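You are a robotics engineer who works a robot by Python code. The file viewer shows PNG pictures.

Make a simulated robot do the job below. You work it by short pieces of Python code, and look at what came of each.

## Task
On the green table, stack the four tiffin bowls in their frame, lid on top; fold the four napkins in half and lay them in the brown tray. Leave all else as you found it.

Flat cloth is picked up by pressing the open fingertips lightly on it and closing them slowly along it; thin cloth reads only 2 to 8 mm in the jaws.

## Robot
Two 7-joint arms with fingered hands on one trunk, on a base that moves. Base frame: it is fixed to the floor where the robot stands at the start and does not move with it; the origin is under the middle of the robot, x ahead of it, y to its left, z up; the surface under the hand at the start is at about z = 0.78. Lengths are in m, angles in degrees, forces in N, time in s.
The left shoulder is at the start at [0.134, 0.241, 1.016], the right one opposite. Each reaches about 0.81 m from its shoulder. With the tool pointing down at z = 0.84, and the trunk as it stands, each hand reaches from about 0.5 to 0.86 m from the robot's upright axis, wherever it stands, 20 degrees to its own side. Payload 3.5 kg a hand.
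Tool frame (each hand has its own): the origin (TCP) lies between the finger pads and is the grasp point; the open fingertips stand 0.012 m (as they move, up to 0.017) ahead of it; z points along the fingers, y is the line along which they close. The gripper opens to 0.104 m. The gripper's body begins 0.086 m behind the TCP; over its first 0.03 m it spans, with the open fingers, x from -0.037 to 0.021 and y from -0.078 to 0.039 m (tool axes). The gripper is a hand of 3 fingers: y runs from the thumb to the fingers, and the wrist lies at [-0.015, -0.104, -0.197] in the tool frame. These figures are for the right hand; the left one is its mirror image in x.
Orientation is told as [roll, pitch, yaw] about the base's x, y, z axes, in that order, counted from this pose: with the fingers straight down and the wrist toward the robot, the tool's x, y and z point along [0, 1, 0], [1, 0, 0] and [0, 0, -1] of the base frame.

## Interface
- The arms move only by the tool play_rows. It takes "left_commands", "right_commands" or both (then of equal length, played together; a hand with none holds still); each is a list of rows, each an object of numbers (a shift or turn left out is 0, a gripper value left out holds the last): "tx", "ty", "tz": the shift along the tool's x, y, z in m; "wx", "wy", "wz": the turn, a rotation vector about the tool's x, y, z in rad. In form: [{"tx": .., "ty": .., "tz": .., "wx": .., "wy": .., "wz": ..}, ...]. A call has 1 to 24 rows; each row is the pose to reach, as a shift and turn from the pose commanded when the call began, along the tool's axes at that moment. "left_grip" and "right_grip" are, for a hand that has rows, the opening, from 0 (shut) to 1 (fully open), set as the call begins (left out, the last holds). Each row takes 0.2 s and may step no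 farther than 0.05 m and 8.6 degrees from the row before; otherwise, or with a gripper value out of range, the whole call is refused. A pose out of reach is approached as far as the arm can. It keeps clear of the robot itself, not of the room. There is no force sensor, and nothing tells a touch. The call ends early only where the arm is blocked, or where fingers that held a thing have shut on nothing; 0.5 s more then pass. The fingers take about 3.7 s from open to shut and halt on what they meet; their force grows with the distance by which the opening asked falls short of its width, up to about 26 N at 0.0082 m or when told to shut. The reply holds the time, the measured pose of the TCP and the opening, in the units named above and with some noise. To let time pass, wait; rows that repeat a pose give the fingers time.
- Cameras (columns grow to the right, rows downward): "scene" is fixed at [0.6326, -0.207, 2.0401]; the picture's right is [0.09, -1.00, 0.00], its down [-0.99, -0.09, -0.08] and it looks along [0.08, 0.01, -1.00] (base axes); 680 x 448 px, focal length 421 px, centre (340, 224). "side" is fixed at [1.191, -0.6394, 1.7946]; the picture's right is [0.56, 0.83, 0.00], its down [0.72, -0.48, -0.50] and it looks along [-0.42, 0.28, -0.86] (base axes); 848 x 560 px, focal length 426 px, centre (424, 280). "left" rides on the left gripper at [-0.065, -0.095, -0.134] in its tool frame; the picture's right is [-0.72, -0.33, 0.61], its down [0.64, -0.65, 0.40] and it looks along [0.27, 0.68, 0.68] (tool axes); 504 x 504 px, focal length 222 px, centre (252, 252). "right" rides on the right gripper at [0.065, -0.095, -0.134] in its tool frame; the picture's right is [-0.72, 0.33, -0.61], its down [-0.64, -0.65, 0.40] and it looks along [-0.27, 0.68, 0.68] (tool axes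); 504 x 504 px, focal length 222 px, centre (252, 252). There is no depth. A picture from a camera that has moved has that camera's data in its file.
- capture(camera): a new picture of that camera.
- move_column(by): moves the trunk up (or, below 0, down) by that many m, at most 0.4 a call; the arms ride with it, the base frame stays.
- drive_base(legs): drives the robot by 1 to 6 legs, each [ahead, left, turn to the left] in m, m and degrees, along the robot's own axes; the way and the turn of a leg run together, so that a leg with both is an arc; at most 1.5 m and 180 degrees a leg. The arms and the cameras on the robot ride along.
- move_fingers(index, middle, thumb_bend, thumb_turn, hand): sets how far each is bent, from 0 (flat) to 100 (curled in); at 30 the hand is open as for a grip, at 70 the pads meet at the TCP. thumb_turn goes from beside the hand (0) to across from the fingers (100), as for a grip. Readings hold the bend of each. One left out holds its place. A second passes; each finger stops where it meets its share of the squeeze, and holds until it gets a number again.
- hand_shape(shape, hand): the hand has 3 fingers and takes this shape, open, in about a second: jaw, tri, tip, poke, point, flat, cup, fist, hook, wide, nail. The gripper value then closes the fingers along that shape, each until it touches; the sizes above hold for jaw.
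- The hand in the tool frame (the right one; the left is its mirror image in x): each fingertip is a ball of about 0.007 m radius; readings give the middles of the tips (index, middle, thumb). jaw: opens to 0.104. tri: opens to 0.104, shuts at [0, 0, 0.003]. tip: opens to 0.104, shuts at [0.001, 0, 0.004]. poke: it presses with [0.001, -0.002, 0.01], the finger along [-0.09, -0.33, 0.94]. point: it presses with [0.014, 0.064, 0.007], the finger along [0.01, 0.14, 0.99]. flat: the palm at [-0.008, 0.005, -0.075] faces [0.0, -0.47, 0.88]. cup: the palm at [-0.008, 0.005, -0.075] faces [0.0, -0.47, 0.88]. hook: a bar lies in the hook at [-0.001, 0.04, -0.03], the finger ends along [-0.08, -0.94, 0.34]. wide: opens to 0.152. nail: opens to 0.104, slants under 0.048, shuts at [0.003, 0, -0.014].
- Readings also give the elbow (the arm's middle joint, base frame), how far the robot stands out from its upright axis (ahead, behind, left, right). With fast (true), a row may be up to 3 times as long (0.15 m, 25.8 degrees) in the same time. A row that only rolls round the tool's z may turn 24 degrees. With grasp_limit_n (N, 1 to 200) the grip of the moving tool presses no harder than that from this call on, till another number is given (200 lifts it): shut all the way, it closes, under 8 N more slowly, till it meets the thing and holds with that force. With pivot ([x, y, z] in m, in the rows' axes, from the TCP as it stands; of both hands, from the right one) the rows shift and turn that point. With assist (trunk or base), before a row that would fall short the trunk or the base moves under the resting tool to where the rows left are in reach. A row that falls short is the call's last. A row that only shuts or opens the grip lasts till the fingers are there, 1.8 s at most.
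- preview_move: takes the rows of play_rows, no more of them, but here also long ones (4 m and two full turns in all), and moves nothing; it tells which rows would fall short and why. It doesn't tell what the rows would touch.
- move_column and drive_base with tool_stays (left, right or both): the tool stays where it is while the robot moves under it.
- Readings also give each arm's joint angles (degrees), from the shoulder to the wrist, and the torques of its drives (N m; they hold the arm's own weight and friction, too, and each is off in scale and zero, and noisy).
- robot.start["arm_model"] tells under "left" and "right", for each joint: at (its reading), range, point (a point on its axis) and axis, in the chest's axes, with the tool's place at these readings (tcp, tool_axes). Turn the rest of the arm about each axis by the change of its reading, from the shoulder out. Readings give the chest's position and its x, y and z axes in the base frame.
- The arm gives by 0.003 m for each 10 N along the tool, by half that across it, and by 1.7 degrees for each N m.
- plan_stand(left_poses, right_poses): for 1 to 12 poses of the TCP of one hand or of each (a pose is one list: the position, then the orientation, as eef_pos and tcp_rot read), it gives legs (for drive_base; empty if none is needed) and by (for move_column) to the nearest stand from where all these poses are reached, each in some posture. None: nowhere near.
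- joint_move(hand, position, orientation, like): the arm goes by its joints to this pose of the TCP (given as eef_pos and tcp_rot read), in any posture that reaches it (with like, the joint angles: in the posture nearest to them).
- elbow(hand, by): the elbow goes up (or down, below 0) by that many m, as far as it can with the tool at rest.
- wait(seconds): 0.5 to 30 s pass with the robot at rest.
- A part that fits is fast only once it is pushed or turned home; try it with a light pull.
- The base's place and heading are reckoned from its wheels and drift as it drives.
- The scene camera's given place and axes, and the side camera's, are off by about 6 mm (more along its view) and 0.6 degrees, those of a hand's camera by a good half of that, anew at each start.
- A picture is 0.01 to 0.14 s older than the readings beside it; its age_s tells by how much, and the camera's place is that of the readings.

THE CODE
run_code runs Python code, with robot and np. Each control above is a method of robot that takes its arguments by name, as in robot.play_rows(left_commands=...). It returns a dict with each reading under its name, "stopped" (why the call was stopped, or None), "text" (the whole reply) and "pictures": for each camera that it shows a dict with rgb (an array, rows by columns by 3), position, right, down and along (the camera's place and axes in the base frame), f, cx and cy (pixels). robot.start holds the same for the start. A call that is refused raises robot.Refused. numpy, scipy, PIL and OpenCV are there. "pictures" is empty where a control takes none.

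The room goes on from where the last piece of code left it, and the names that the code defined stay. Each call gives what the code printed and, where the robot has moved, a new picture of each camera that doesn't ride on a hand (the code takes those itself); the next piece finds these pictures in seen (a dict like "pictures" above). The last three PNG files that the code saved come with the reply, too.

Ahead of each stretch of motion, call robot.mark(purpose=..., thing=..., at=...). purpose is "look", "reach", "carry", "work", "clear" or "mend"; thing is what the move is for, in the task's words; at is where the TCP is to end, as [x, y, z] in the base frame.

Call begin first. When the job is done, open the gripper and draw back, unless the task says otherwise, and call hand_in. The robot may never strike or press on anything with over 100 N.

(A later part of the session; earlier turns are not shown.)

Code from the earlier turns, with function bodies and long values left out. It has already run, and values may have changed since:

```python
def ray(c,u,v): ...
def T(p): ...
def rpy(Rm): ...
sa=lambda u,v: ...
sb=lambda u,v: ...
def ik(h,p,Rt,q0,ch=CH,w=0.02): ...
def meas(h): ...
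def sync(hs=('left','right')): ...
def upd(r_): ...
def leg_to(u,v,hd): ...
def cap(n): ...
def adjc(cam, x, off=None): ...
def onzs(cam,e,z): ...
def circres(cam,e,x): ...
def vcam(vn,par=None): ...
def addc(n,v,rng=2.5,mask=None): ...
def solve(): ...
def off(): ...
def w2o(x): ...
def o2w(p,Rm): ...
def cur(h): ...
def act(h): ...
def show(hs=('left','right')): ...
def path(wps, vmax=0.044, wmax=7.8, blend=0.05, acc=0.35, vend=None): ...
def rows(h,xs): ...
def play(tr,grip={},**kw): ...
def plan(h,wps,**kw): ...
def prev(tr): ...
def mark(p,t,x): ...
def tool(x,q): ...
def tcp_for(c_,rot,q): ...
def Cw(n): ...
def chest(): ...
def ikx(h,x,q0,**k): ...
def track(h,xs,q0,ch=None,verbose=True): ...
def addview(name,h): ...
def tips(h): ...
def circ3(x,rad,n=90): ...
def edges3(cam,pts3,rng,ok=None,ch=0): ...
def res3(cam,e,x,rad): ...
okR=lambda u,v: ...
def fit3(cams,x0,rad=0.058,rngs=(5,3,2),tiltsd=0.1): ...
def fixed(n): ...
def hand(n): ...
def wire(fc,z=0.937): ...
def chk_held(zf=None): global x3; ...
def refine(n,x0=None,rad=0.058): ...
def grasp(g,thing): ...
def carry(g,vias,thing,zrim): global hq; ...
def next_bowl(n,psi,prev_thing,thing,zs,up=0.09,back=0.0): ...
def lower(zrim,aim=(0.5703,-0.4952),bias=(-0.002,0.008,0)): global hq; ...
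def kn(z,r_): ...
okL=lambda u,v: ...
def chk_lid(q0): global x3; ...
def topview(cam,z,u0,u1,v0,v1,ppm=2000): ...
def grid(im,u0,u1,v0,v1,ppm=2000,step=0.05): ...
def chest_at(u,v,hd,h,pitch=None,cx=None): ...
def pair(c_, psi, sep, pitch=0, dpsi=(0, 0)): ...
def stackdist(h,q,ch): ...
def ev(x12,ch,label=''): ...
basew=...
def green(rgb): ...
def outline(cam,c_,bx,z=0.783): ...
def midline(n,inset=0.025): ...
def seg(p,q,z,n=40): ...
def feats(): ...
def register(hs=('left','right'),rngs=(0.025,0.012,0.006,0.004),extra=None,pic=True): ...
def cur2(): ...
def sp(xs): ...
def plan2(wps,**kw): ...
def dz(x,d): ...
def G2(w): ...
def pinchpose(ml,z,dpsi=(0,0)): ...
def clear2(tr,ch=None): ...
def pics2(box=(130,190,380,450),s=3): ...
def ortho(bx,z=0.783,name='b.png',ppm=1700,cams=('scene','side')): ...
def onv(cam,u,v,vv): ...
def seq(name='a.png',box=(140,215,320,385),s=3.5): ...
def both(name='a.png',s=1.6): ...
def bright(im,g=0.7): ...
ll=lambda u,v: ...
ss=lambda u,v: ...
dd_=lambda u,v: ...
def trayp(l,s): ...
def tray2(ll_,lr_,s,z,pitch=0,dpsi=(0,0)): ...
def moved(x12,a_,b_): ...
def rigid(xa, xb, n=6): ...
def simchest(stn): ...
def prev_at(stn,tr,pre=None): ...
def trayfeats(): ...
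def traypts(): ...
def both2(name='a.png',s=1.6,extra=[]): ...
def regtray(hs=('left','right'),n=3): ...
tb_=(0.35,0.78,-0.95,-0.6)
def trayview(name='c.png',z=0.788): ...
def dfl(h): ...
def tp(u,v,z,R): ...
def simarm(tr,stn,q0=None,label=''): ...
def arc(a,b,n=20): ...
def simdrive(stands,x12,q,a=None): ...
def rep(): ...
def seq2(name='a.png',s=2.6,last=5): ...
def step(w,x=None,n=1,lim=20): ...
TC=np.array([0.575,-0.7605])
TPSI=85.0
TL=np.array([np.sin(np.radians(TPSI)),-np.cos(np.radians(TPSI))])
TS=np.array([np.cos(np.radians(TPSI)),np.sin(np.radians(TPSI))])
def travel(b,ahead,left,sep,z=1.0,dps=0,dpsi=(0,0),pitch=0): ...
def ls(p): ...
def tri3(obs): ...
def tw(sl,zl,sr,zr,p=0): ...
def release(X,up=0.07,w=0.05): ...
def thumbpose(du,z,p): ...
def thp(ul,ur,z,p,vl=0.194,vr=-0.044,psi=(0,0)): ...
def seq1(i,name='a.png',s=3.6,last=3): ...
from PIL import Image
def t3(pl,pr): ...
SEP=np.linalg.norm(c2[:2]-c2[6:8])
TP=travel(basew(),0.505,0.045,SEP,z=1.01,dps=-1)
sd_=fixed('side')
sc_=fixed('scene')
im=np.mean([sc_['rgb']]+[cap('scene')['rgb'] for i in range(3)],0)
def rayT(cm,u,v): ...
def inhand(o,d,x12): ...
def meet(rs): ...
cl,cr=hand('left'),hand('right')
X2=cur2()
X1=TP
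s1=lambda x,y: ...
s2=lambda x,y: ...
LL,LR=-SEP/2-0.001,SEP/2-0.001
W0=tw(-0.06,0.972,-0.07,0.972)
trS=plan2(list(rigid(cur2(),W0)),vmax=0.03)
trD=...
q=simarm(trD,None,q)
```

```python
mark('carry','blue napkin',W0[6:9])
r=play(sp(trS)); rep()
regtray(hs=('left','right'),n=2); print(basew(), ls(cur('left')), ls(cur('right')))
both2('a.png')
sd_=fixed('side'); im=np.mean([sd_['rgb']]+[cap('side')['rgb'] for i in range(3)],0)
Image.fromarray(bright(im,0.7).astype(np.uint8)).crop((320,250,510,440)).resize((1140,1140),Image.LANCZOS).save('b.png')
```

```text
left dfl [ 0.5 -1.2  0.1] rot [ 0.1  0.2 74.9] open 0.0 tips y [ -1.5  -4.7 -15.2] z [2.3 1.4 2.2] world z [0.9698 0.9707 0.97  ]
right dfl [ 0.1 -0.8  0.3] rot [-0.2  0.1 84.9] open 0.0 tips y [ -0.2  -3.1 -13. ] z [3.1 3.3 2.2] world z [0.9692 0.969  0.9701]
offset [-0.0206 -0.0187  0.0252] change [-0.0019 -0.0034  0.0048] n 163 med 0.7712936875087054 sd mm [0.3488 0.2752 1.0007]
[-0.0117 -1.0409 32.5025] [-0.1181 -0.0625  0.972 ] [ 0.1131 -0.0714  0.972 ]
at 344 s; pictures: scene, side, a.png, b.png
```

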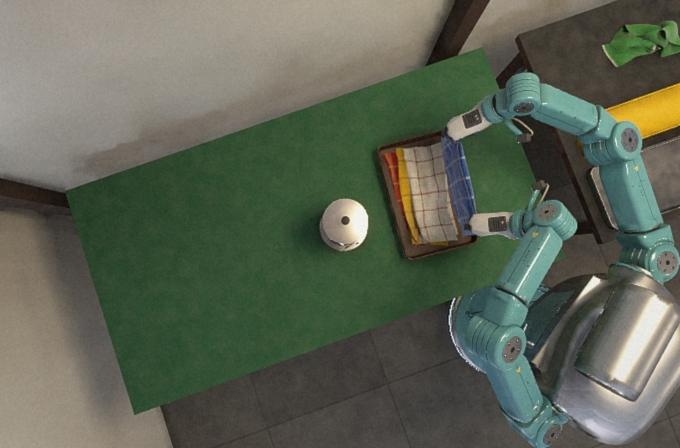

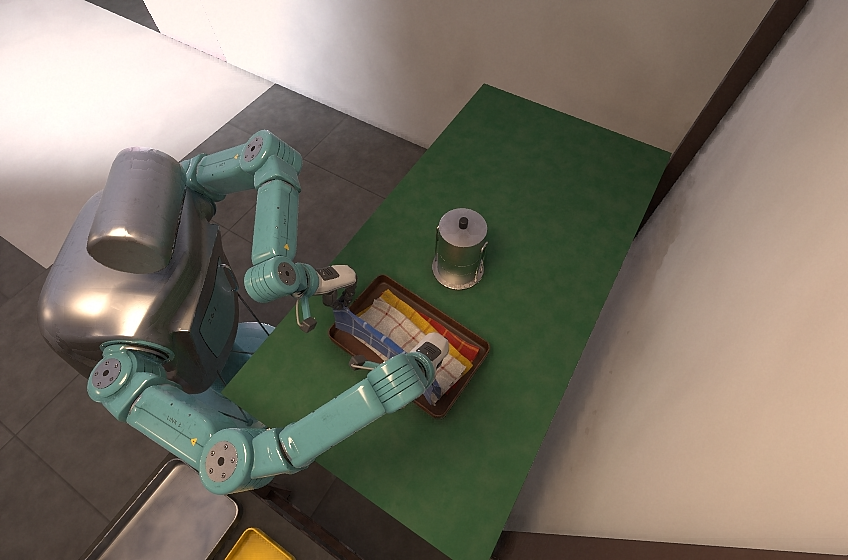

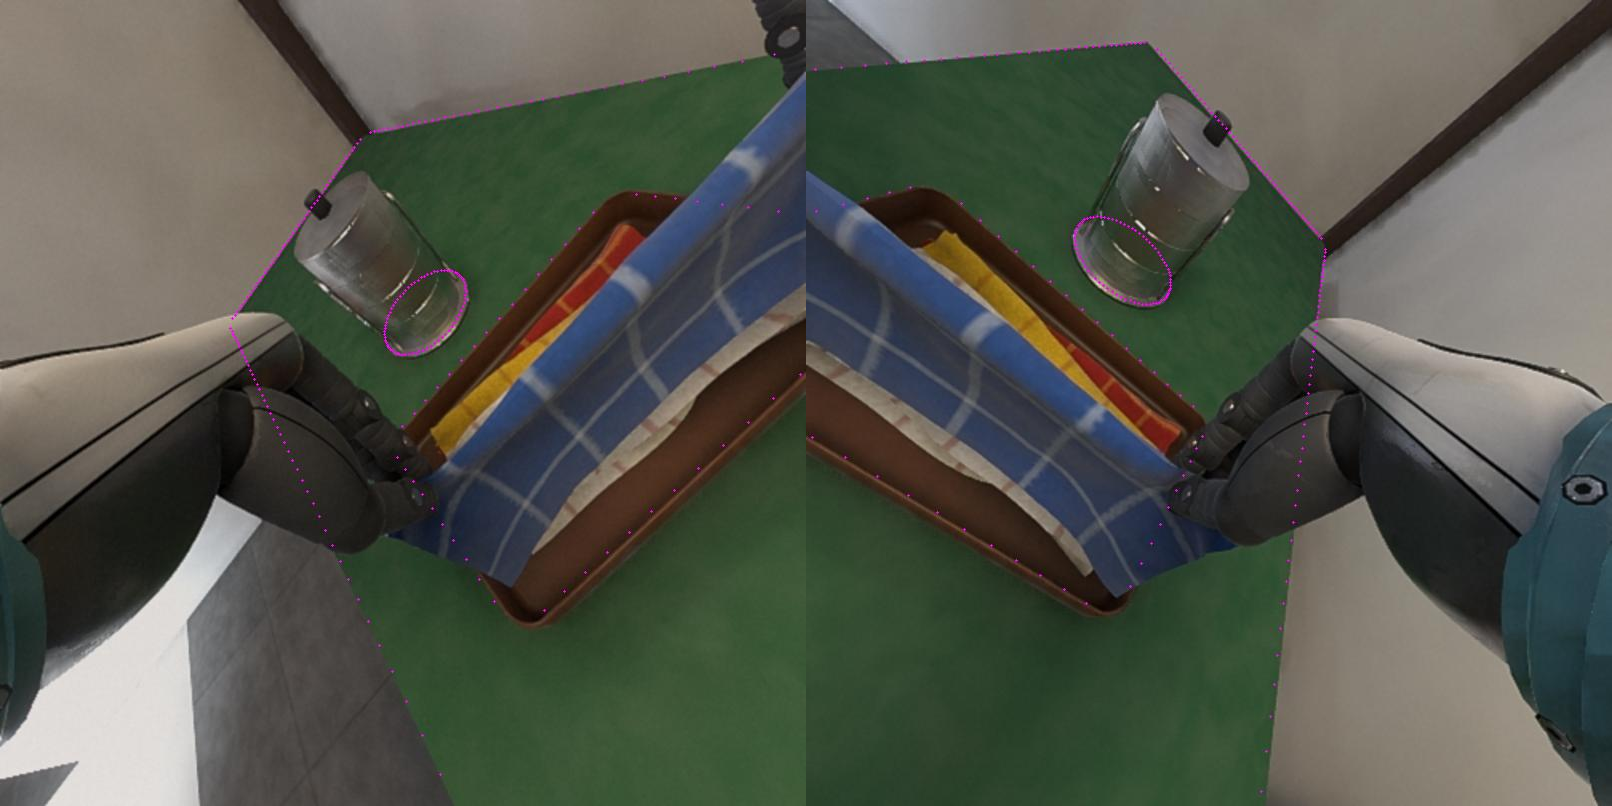

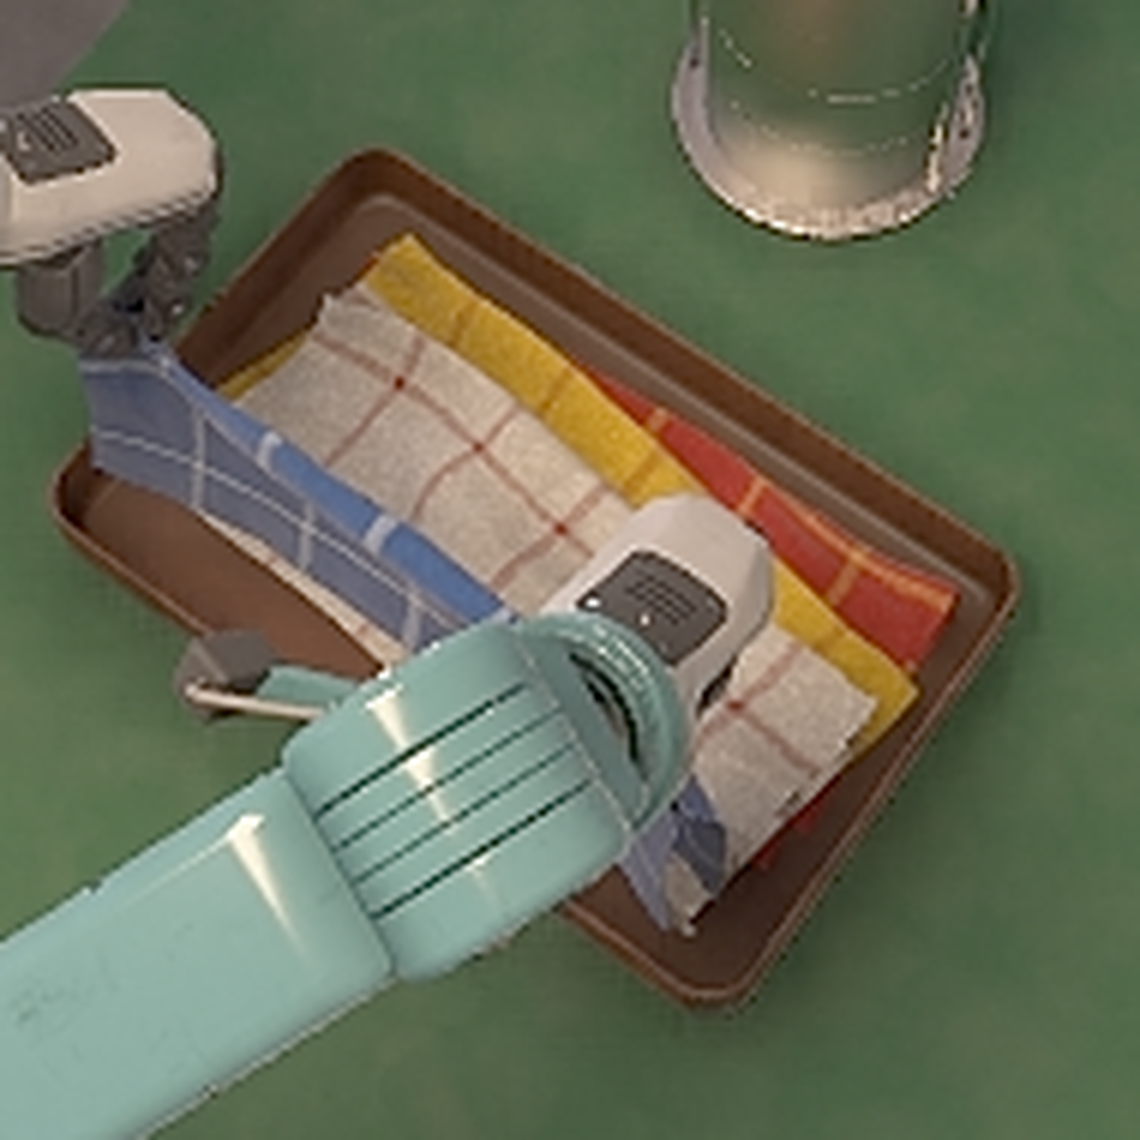

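```python
cl,cr=hand('left'),hand('right')
S_=lambda x,y:(sd_,320+x/6,250+y/6)
L_=lambda x,y:(cl,x/1.6,y/1.6)
R_=lambda x,y:(cr,(x-806)/1.6,y/1.6)
print('near left',tri3([S_(95,472),L_(514,587)]))
print('near right',tri3([S_(668,932),R_(1118,597)]))
print('stripe3',tri3([L_(668,398),R_(950,440)]))
print('stripe2',tri3([L_(602,463),R_(858,378)]))
print('stripe4',tri3([L_(742,333),R_(1022,487)]))
o,d=rayT(*S_(715,897)); print('far right',[ls(o+d*(z-o[2])/d[2]).round(3) for z in (0.82,0.83,0.84,0.85)])
print('white corner',tri3([S_(678,935),R_(1088,574)]))
print('white edge',tri3([L_(688,408),R_(972,476)]))
Image.fromarray(np.hstack([np.array(Image.fromarray(bright(c['rgb'],0.6).astype(np.uint8)).crop(b).resize((900,900),Image.LANCZOS)) for c,b in ((cl,(244,150,504,410)),(cr,(0,150,260,410)))])).save('a.png')
```

```text
near left (array([-0.1528, -0.0897,  0.8341]), [[-0.3, 1.4], [-2.9, -1.6]])
near right (array([ 0.1465, -0.1078,  0.8723]), [[-0.6, 1.0], [1.2, -2.4]])
stripe3 (array([ 0.0079, -0.0816,  0.8527]), [[0.6, 0.4], [0.5, -0.5]])
stripe2 (array([-0.0485, -0.0829,  0.8561]), [[0.4, 0.3], [0.4, -0.4]])
stripe4 (array([ 0.0587, -0.0847,  0.8589]), [[-1.3, -0.7], [-0.8, 1.0]])
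far right [array([ 0.146, -0.074,  0.82 ]), array([ 0.147, -0.076,  0.83 ]), array([ 0.149, -0.078,  0.84 ]), array([ 0.15 , -0.081,  0.85 ])]
white corner (array([ 0.1417, -0.0919,  0.8074]), [[-0.2, 0.3], [0.3, -0.6]])
white edge (array([ 0.0277, -0.0746,  0.7906]), [[0.1, 0.1], [0.1, -0.1]])
at 344 s; pictures: a.png
```

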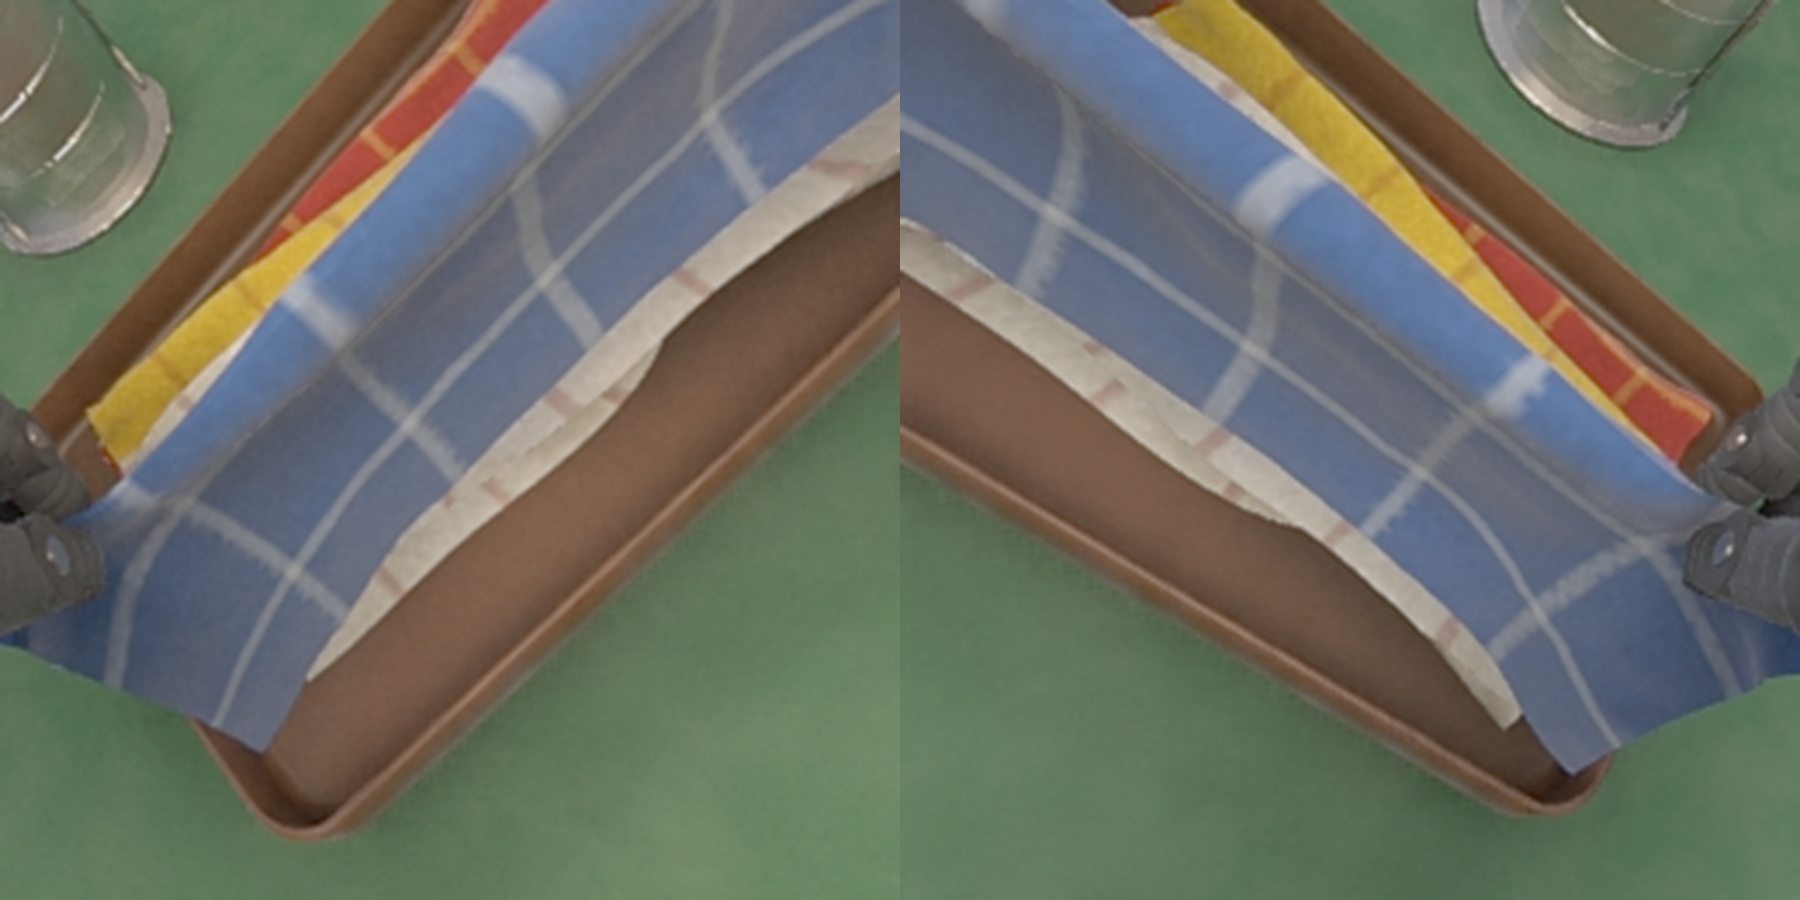

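```python
W1=tw(-0.036,.892,-0.046,.892)
tr=plan2([tw(-0.065,.94,-0.075,.942),tw(-0.062,.925,-0.069,.926),tw(-0.051,.908,-0.060,.908),W1],vmax=0.012)
print(len(tr)); mark('carry','blue napkin',W1[6:9])
r=play(sp(tr)); rep()
def look3():
    global cl,cr,sd_
    cl,cr=hand('left'),hand('right')
    Image.fromarray(np.hstack([np.array(Image.fromarray(bright(c['rgb'],0.65).astype(np.uint8)).resize((1008,1008),Image.LANCZOS)) for c in (cl,cr)])).save('a.png')
    sd_=fixed('side'); im=np.mean([sd_['rgb']]+[cap('side')['rgb'] for i in range(3)],0)
    Image.fromarray(bright(im,0.7).astype(np.uint8)).crop((320,250,510,440)).resize((1140,1140),Image.LANCZOS).save('b.png')
look3()
```

```text
11
left dfl [ 0.5 -1.  -0.2] rot [ 0.1  0.2 75. ] open 0.0 tips y [ -1.5  -4.7 -15.2] z [2.3 1.4 2.2] world z [0.8895 0.8904 0.8897]
right dfl [ 0.4 -0.5  0.5] rot [-0.1  0.1 85.1] open 0.0 tips y [ -0.2  -3.1 -13. ] z [3.1 3.3 2.2] world z [0.8894 0.8892 0.8903]
at 346 s; pictures: scene, side, b.png
```

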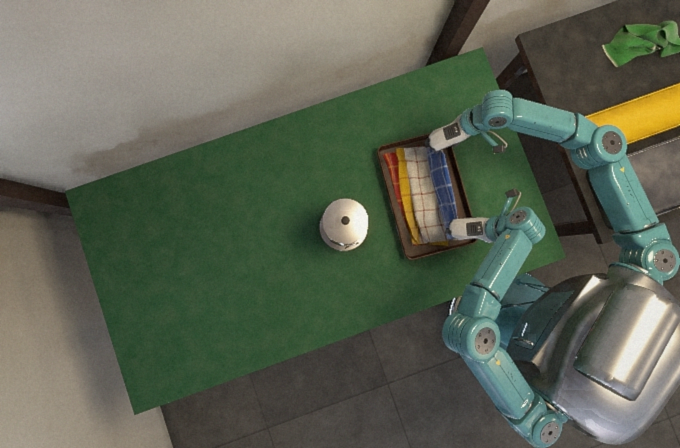

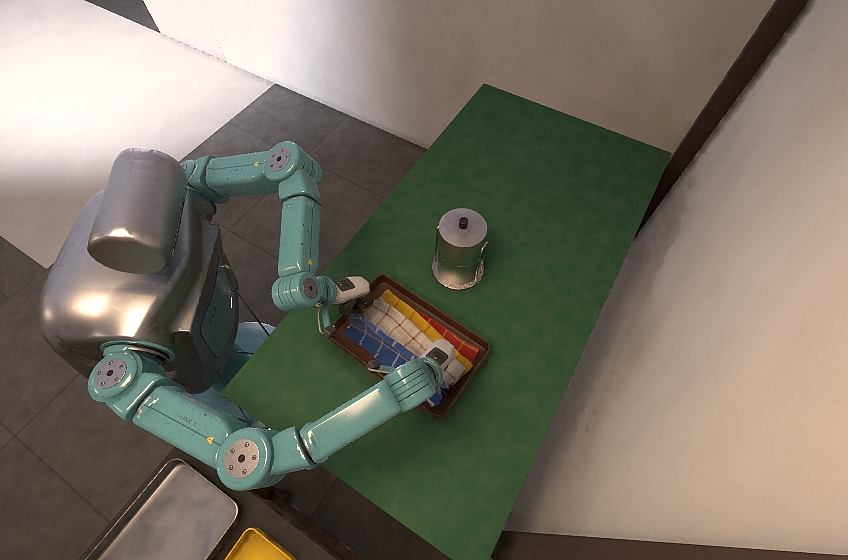

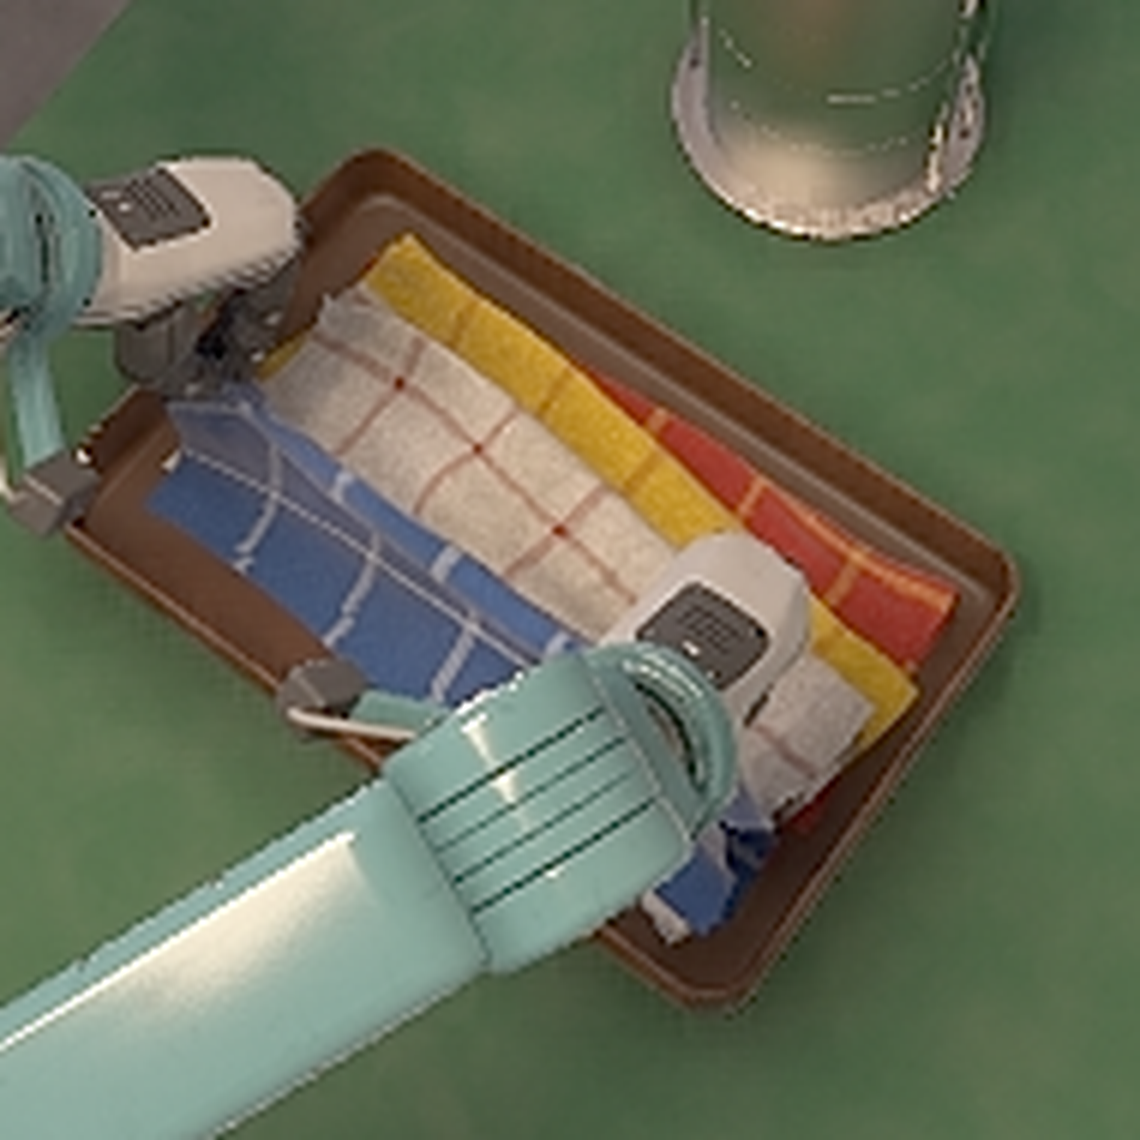

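```python
Image.fromarray(bright(cl['rgb'],0.6).astype(np.uint8)).crop((204,130,504,430)).resize((1200,1200),Image.LANCZOS).save('a.png')
Image.fromarray(bright(cr['rgb'],0.6).astype(np.uint8)).crop((0,130,300,430)).resize((1200,1200),Image.LANCZOS).save('b.png')
```

```text
at 346 s; pictures: a.png, b.png
```

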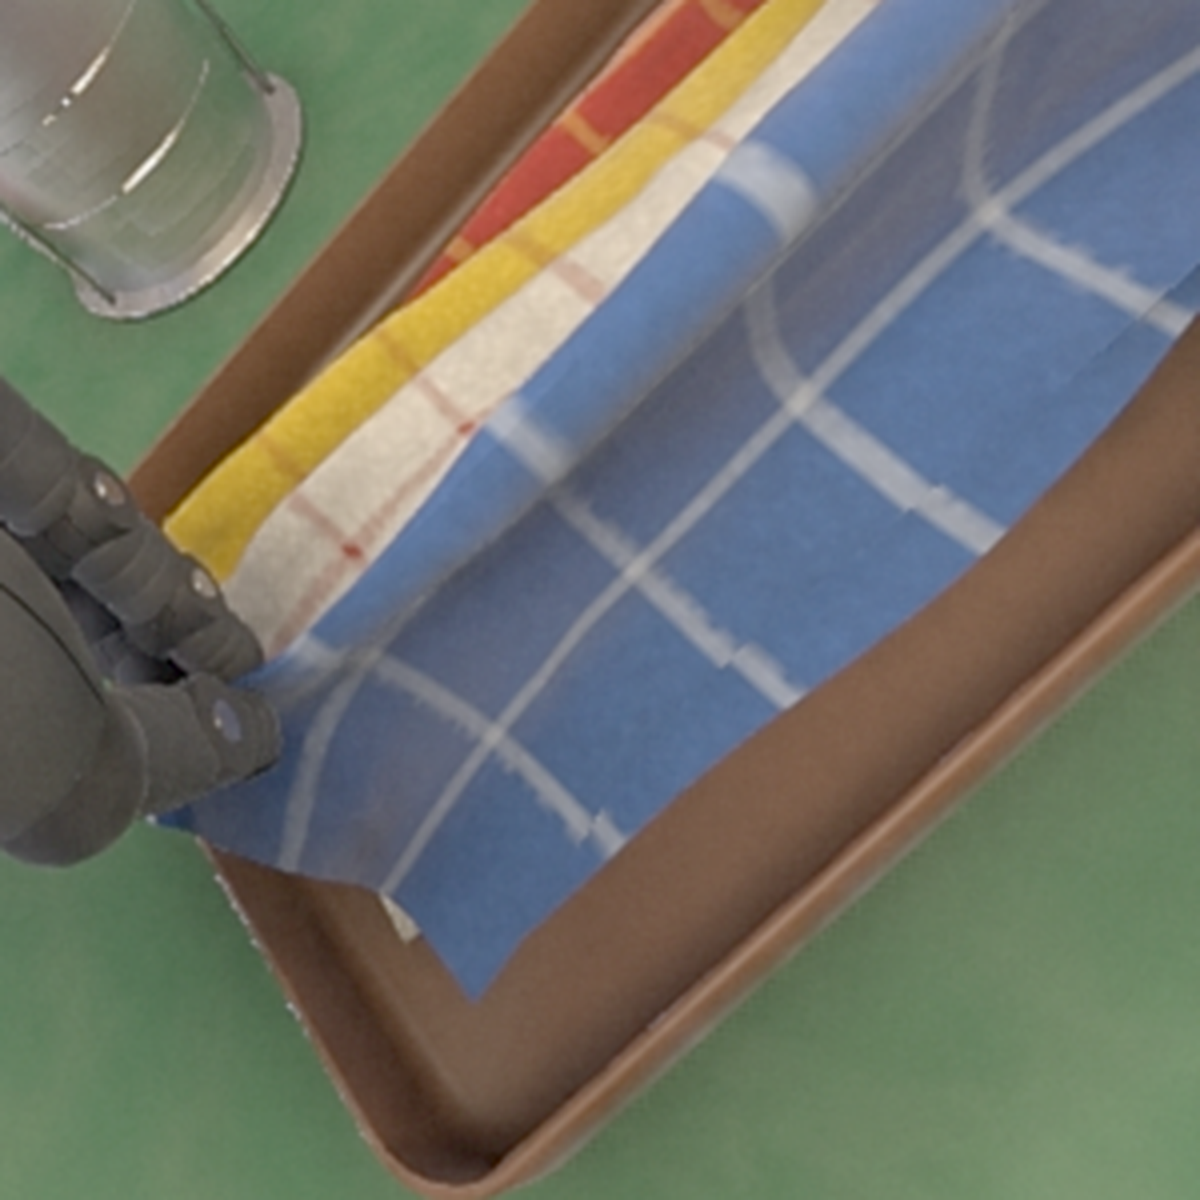

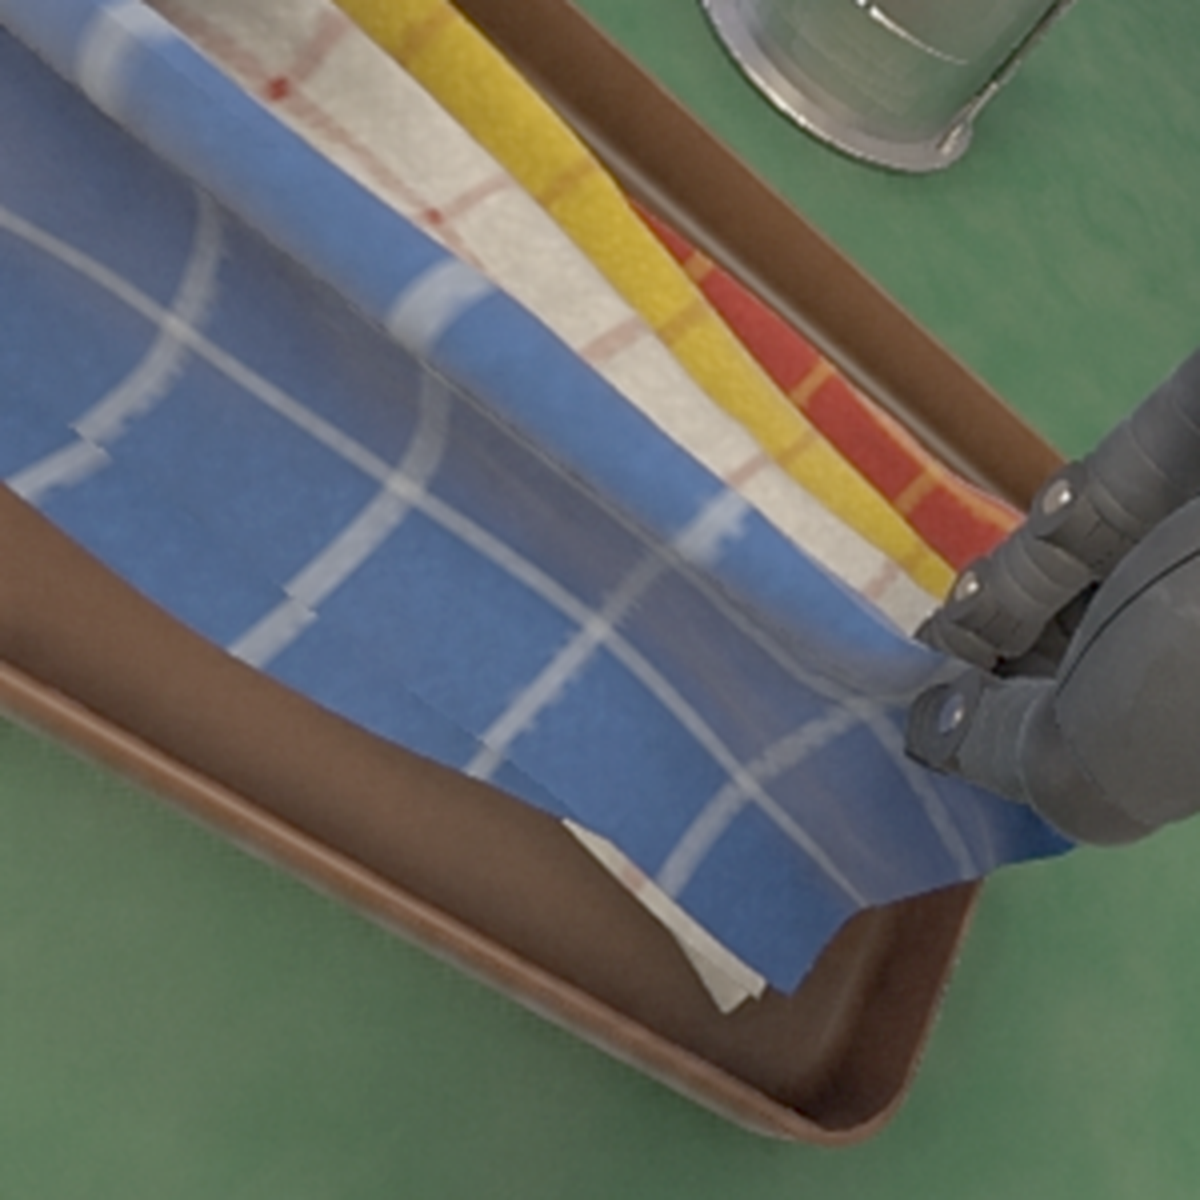

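```python
L_=lambda x,y:(cl,204+x/4,130+y/4)
R_=lambda x,y:(cr,x/4,130+y/4)
S_=lambda x,y:(sd_,320+x/6,250+y/6)
for nm,ob in dict(top3=[L_(918,500),R_(295,595)],bot3=[L_(995,545),R_(240,660)],top2=[L_(730,658),R_(80,435)],bot2=[L_(797,702),R_(8,492)],top4=[L_(1155,305),R_(492,750)],cornerL=[L_(476,1000),S_(145,508)],cornerR=[R_(792,995),S_(693,935)],x3=[L_(800,400),R_(402,485)],x2=[L_(635,570),R_(175,325)],x4=[L_(988,215),R_(597,627)],f3=[L_(735,168),R_(465,272)]).items():
    print(nm,tri3(ob))
def onl(ob,zs):
    o,d=rayT(*ob); return [ls(o+d*(z-o[2])/d[2]).round(3) for z in zs]
print('top1',onl(L_(590,828),(0.79,0.795,0.8)),'bot1',onl(L_(617,850),(0.786,0.79)))
print('top5',onl(R_(665,893),(0.795,0.8,0.805)))
print('cornerR2',onl(S_(715,932),(0.795,0.8,0.805)))
Image.fromarray(bright(np.mean([cap('side')['rgb'] for i in range(6)],0),0.6).astype(np.uint8)).crop((415,365,465,415)).resize((1000,1000),Image.BICUBIC).save('b.png')
```

```text
top3 (array([ 0.0057, -0.0727,  0.7899]), [[-0.7, -0.4], [-0.6, 0.6]])
bot3 (array([ 0.0073, -0.0872,  0.7825]), [[-0.8, -0.5], [-0.6, 0.6]])
top2 (array([-0.046 , -0.0687,  0.787 ]), [[-0.5, -0.4], [-0.6, 0.4]])
bot2 (array([-0.0446, -0.0841,  0.7847]), [[-0.5, -0.4], [-0.6, 0.4]])
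top4 (array([ 0.0589, -0.0794,  0.7982]), [[-0.7, -0.3], [-0.4, 0.5]])
cornerL (array([-0.1561, -0.0746,  0.7612]), [[-3.4, -2.5], [-0.5, 1.4]])
cornerR (array([ 0.1464, -0.0894,  0.8088]), [[0.8, -1.5], [-0.3, 0.5]])
x3 (array([ 0.0064, -0.0478,  0.8109]), [[-0.5, -0.3], [-0.4, 0.4]])
x2 (array([-0.0455, -0.0483,  0.8109]), [[-0.6, -0.5], [-0.7, 0.5]])
x4 (array([ 0.0585, -0.049 ,  0.8126]), [[-0.6, -0.3], [-0.4, 0.4]])
f3 (array([ 0.0051, -0.0501,  0.8943]), [[-1.1, -0.7], [-0.9, 0.9]])
top1 [array([-0.097, -0.076,  0.79 ]), array([-0.097, -0.077,  0.795]), array([-0.096, -0.078,  0.8  ])] bot1 [array([-0.097, -0.082,  0.786]), array([-0.096, -0.083,  0.79 ])]
top5 [array([ 0.111, -0.084,  0.795]), array([ 0.11 , -0.085,  0.8  ]), array([ 0.108, -0.086,  0.805])]
cornerR2 [array([ 0.151, -0.079,  0.795]), array([ 0.151, -0.08 ,  0.8  ]), array([ 0.152, -0.081,  0.805])]
at 346 s; pictures: b.png
```

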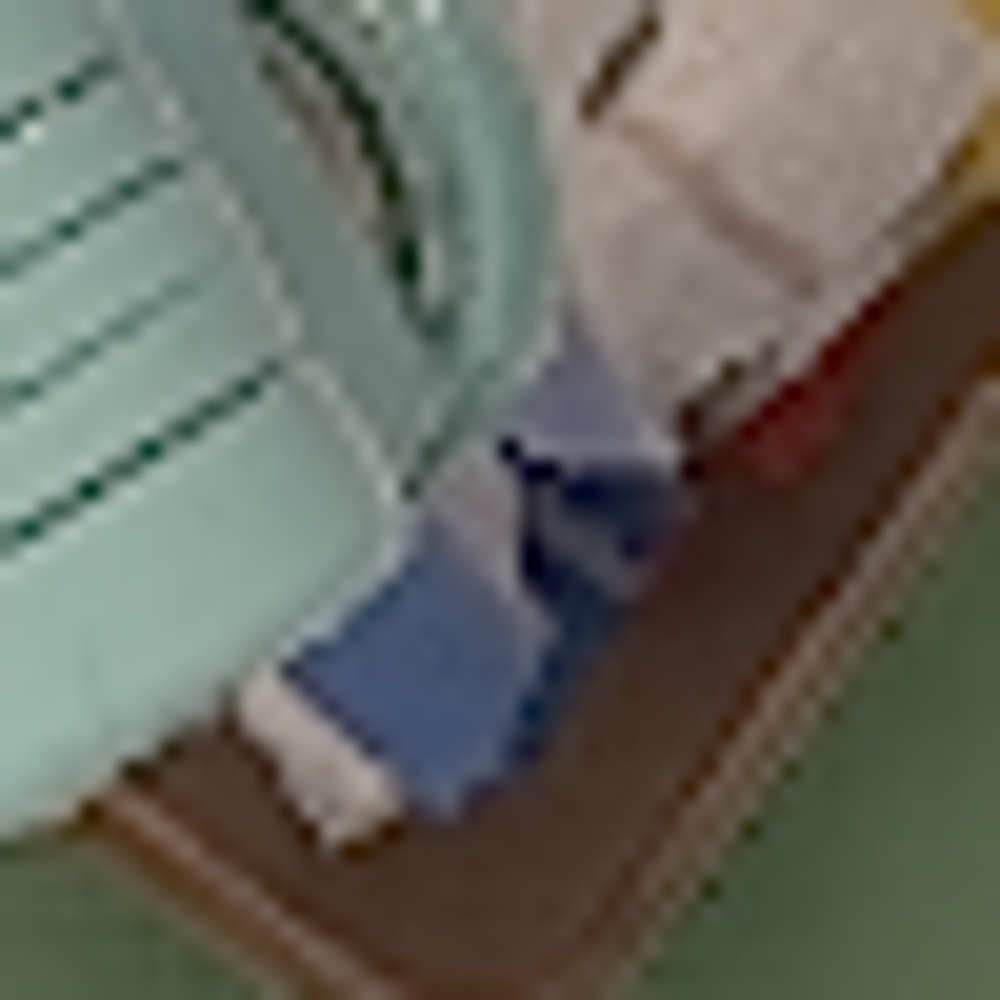

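```python
W2=tw(0.036,.833,0.013,.827)
tr=plan2([tw(-0.012,.874,-0.028,.872),tw(0.012,.856,-0.008,.852),W2],vmax=0.014)
print(len(tr)); mark('carry','blue napkin',W2[6:9])
r=play(sp(tr)); rep()
look3()
Image.fromarray(bright(cl['rgb'],0.6).astype(np.uint8)).resize((1008,1008),Image.LANCZOS).save('a.png')
Image.fromarray(bright(cr['rgb'],0.6).astype(np.uint8)).resize((1008,1008),Image.LANCZOS).save('c.png')
```

```text
10
left dfl [ 0.7 -0.7  0. ] rot [-0.   0.2 75.1] open 0.0 tips y [ -1.5  -4.7 -15.2] z [2.3 1.4 2.2] world z [0.8307 0.8316 0.8309]
right dfl [ 0.2 -1.   0. ] rot [-0.1  0.1 85.1] open 0.0 tips y [ -0.2  -3.1 -13. ] z [3.1 3.3 2.2] world z [0.8239 0.8237 0.8248]
at 349 s; pictures: scene, side, b.png, a.png, c.png
```

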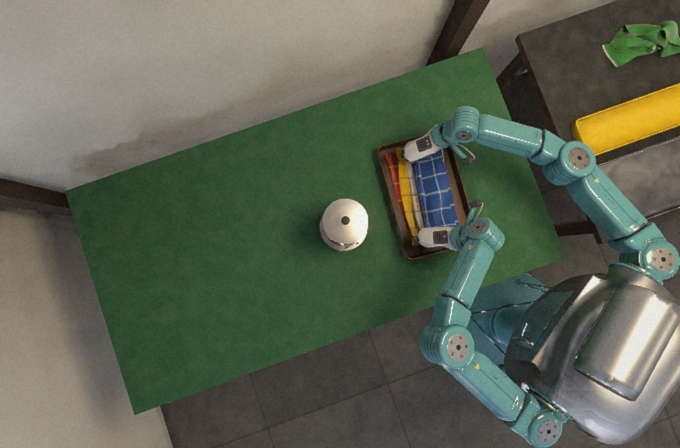

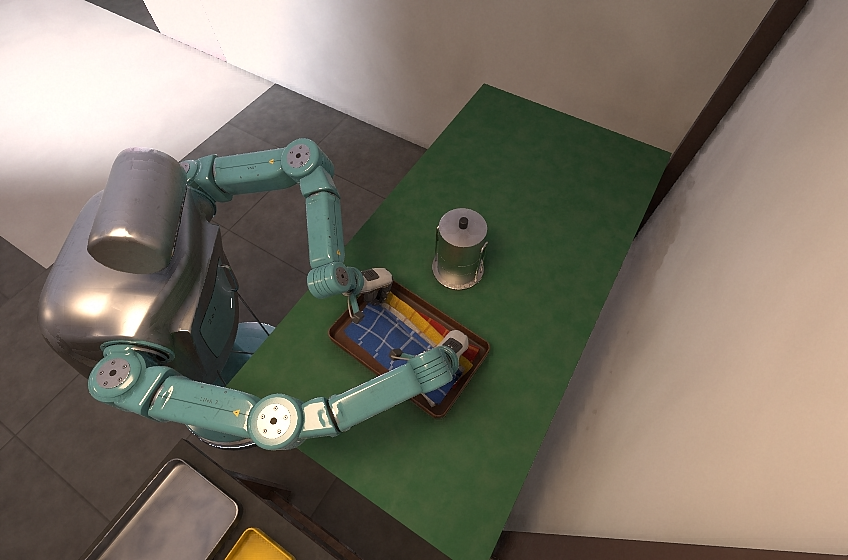

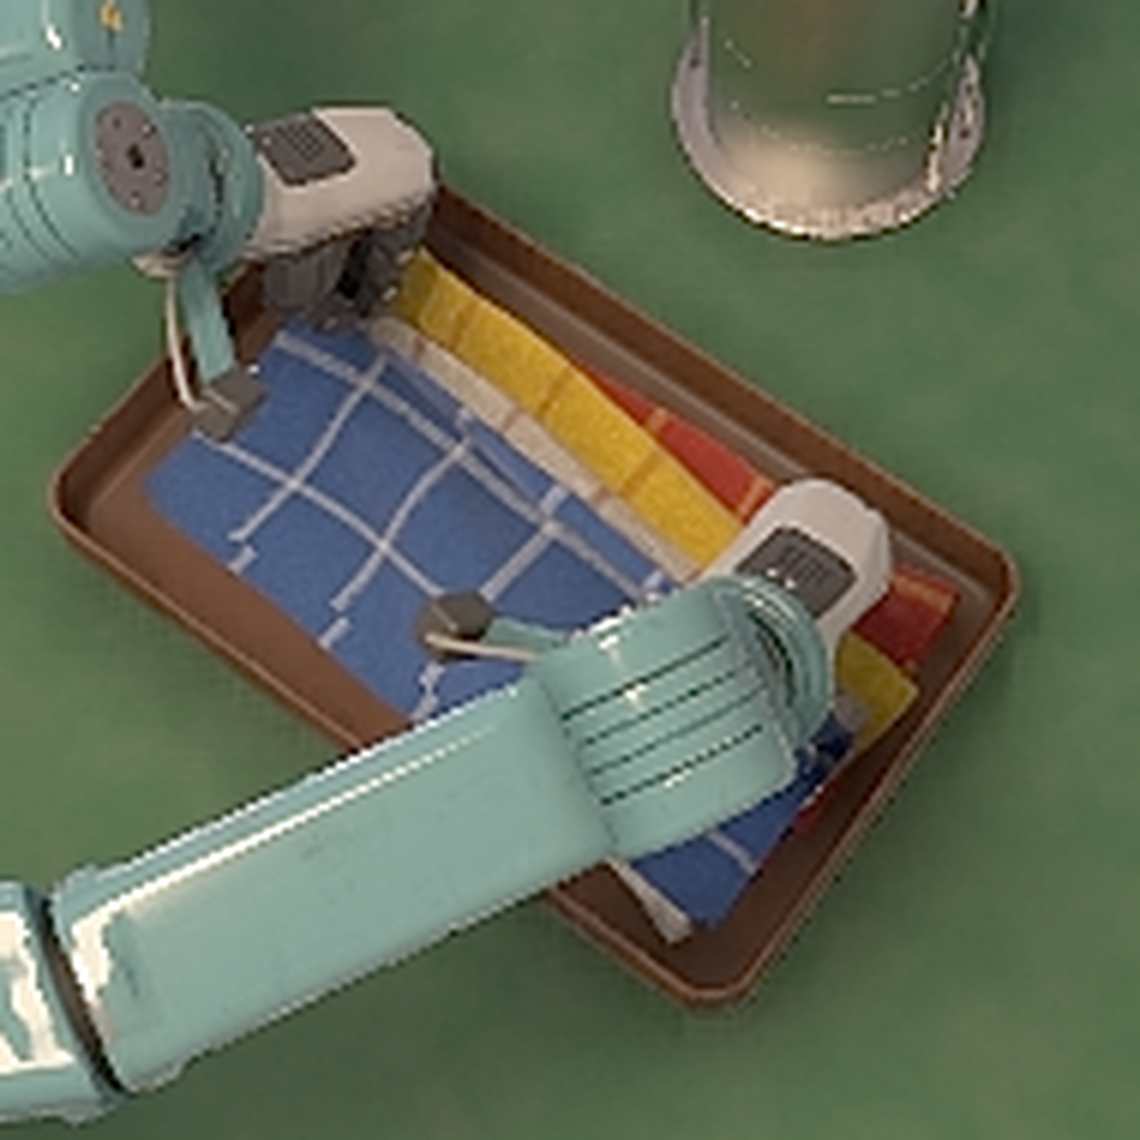

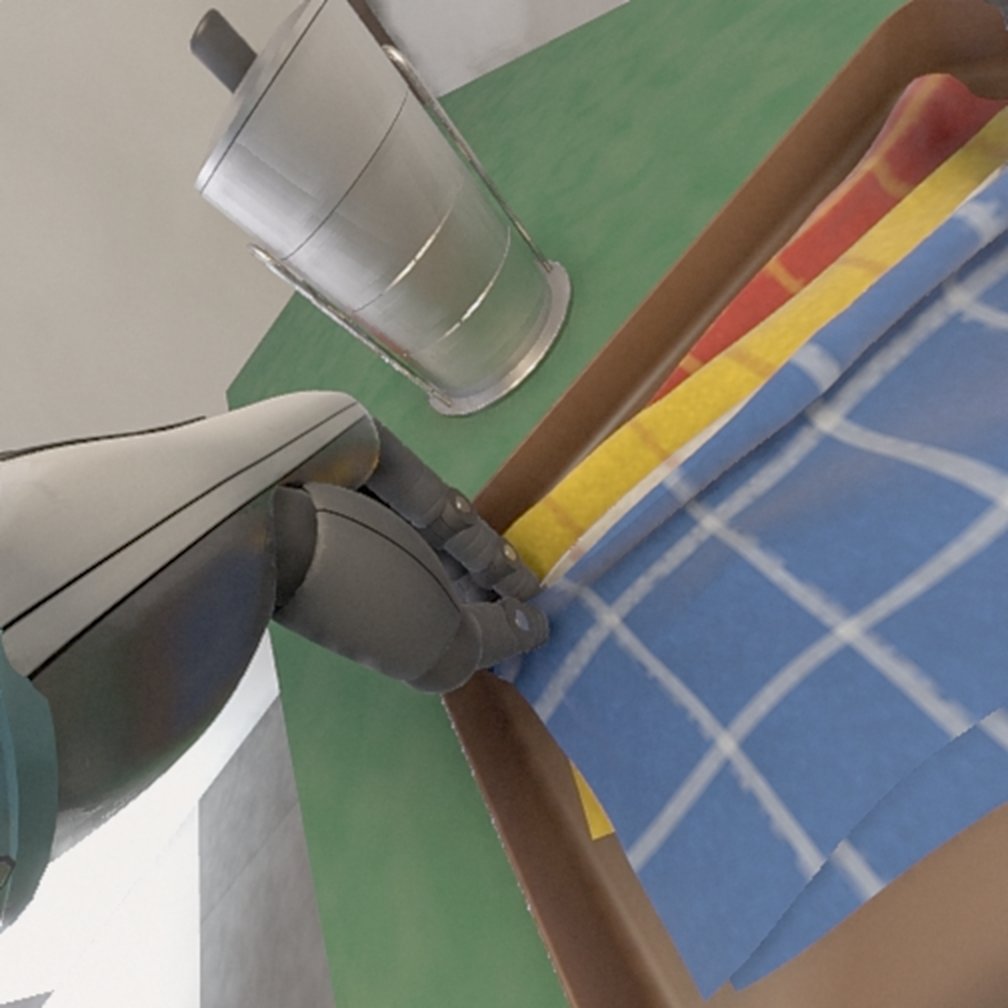

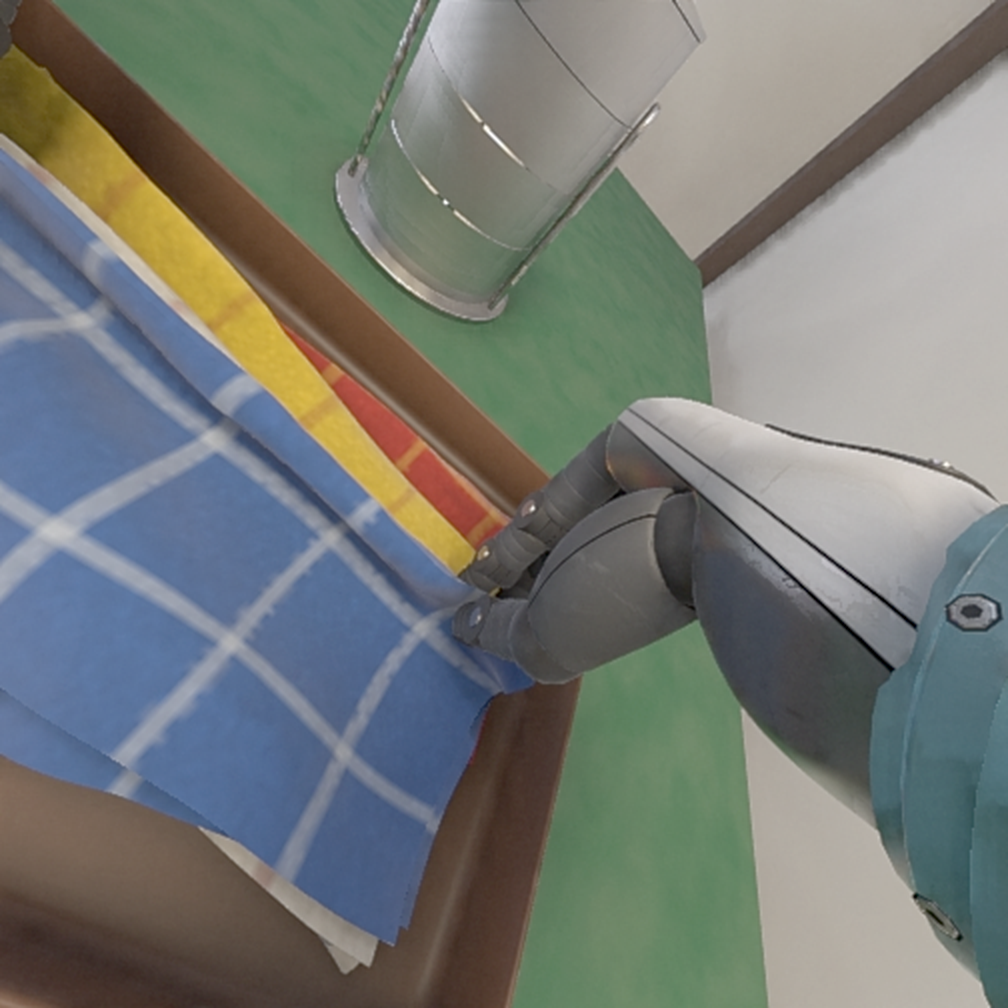

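```python
X=cur2(); n=6
R1=np.array([X+np.r_[TS*0.003,0.008,0,0,0,TS*0.003,0.008,0,0,0]*(i+1)/n for i in range(n)])
b_=R1[-1]+np.r_[-0.005,0,0.07,0,0,0,-0.02,-0.005,0.07,0,0,-4]
END=np.r_[0.335,-0.70,0.99,0,0,50, 0.50,-0.93,0.99,0,0,48]
trE=np.vstack([R1,path([R1[-1],b_,END],vmax=0.03,blend=0.04)]); print(len(trE))
q=simarm(trE,None)
print(np.round(trE[:,[0,1,2,5,6,7,8,11]],3))
```

```text
20
 left q [ 142.   29.  -87.  122.   89. -103.  107.] err 0.0 marg [28. 26. 42. 22. 75. 11. 45.] stack 0.127 elbow [ 0.126 -0.521  1.169] vmax -0.521
 right q [136.  56. -83. 127.  89. -84.  57.] err 0.0 marg [ 34.  42.  61.  17.  62.  31. 115.] stack 0.192 elbow [ 0.506 -1.272  1.107] vmax -1.066
[[ 0.462 -0.714  0.834 75.     0.69  -0.757  0.828 85.   ]
 [ 0.462 -0.713  0.836 75.     0.69  -0.757  0.83  85.   ]
 [ 0.462 -0.713  0.837 75.     0.69  -0.756  0.831 85.   ]
 [ 0.462 -0.712  0.838 75.     0.69  -0.756  0.832 85.   ]
 [ 0.462 -0.712  0.84  75.     0.691 -0.755  0.834 85.   ]
 [ 0.462 -0.711  0.841 75.     0.691 -0.755  0.835 85.   ]
 [ 0.462 -0.711  0.847 75.     0.689 -0.755  0.841 84.668]
 [ 0.461 -0.711  0.862 75.     0.685 -0.756  0.856 83.817]
 [ 0.458 -0.711  0.885 74.876  0.677 -0.759  0.879 82.322]
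 [ 0.451 -0.711  0.908 73.689  0.664 -0.768  0.903 79.665]
 [ 0.439 -0.71   0.922 71.349  0.646 -0.784  0.917 76.188]
 [ 0.426 -0.709  0.931 68.556  0.627 -0.803  0.927 72.494]
 [ 0.412 -0.707  0.94  65.756  0.608 -0.823  0.936 68.798]
 [ 0.398 -0.706  0.949 62.957  0.588 -0.842  0.946 65.103]
 [ 0.385 -0.705  0.958 60.157  0.569 -0.861  0.955 61.407]
 [ 0.371 -0.703  0.967 57.357  0.55  -0.88   0.965 57.711]
 [ 0.357 -0.702  0.976 54.557  0.531 -0.899  0.975 54.015]
 [ 0.345 -0.701  0.983 52.111  0.514 -0.916  0.983 50.786]
 [ 0.338 -0.7    0.988 50.592  0.504 -0.926  0.988 48.781]
 [ 0.335 -0.7    0.99  50.     0.5   -0.93   0.99  48.   ]]
at 349 s; pictures: none, as the robot has not moved
```

```python
mark('clear','blue napkin',END[6:9])
r=play(sp(trE),grip={'left':0.06/0.104,'right':0.06/0.152}); print(r.get('stopped')); rep(); print(cur2().round(3))
look3()
Image.fromarray(np.hstack([np.array(Image.fromarray(bright(c['rgb'],0.65).astype(np.uint8)).resize((806,806),Image.LANCZOS)) for c in (cl,cr)])).save('a.png')
ortho(tb_,z=0.805,name='c.png')
```

```text
None
left dfl [-0.2 -1.   0. ] rot [ 0.1  0.1 49.8] open 0.0604 tips y [ 36.9  36.9 -38.2] z [4.  4.  2.9] world z [0.9859 0.986  0.9872]
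right dfl [ 0.2 -0.4  0. ] rot [-0.2  0.1 48.1] open 0.06 tips y [ 37.   37.5 -37.9] z [4.9 4.3 3.2] world z [0.985  0.9857 0.9869]
[ 0.335 -0.7    0.99   0.     0.    50.     0.5   -0.93   0.99   0.     0.    48.   ]
at 353 s; pictures: scene, side, b.png, a.png, c.png
```

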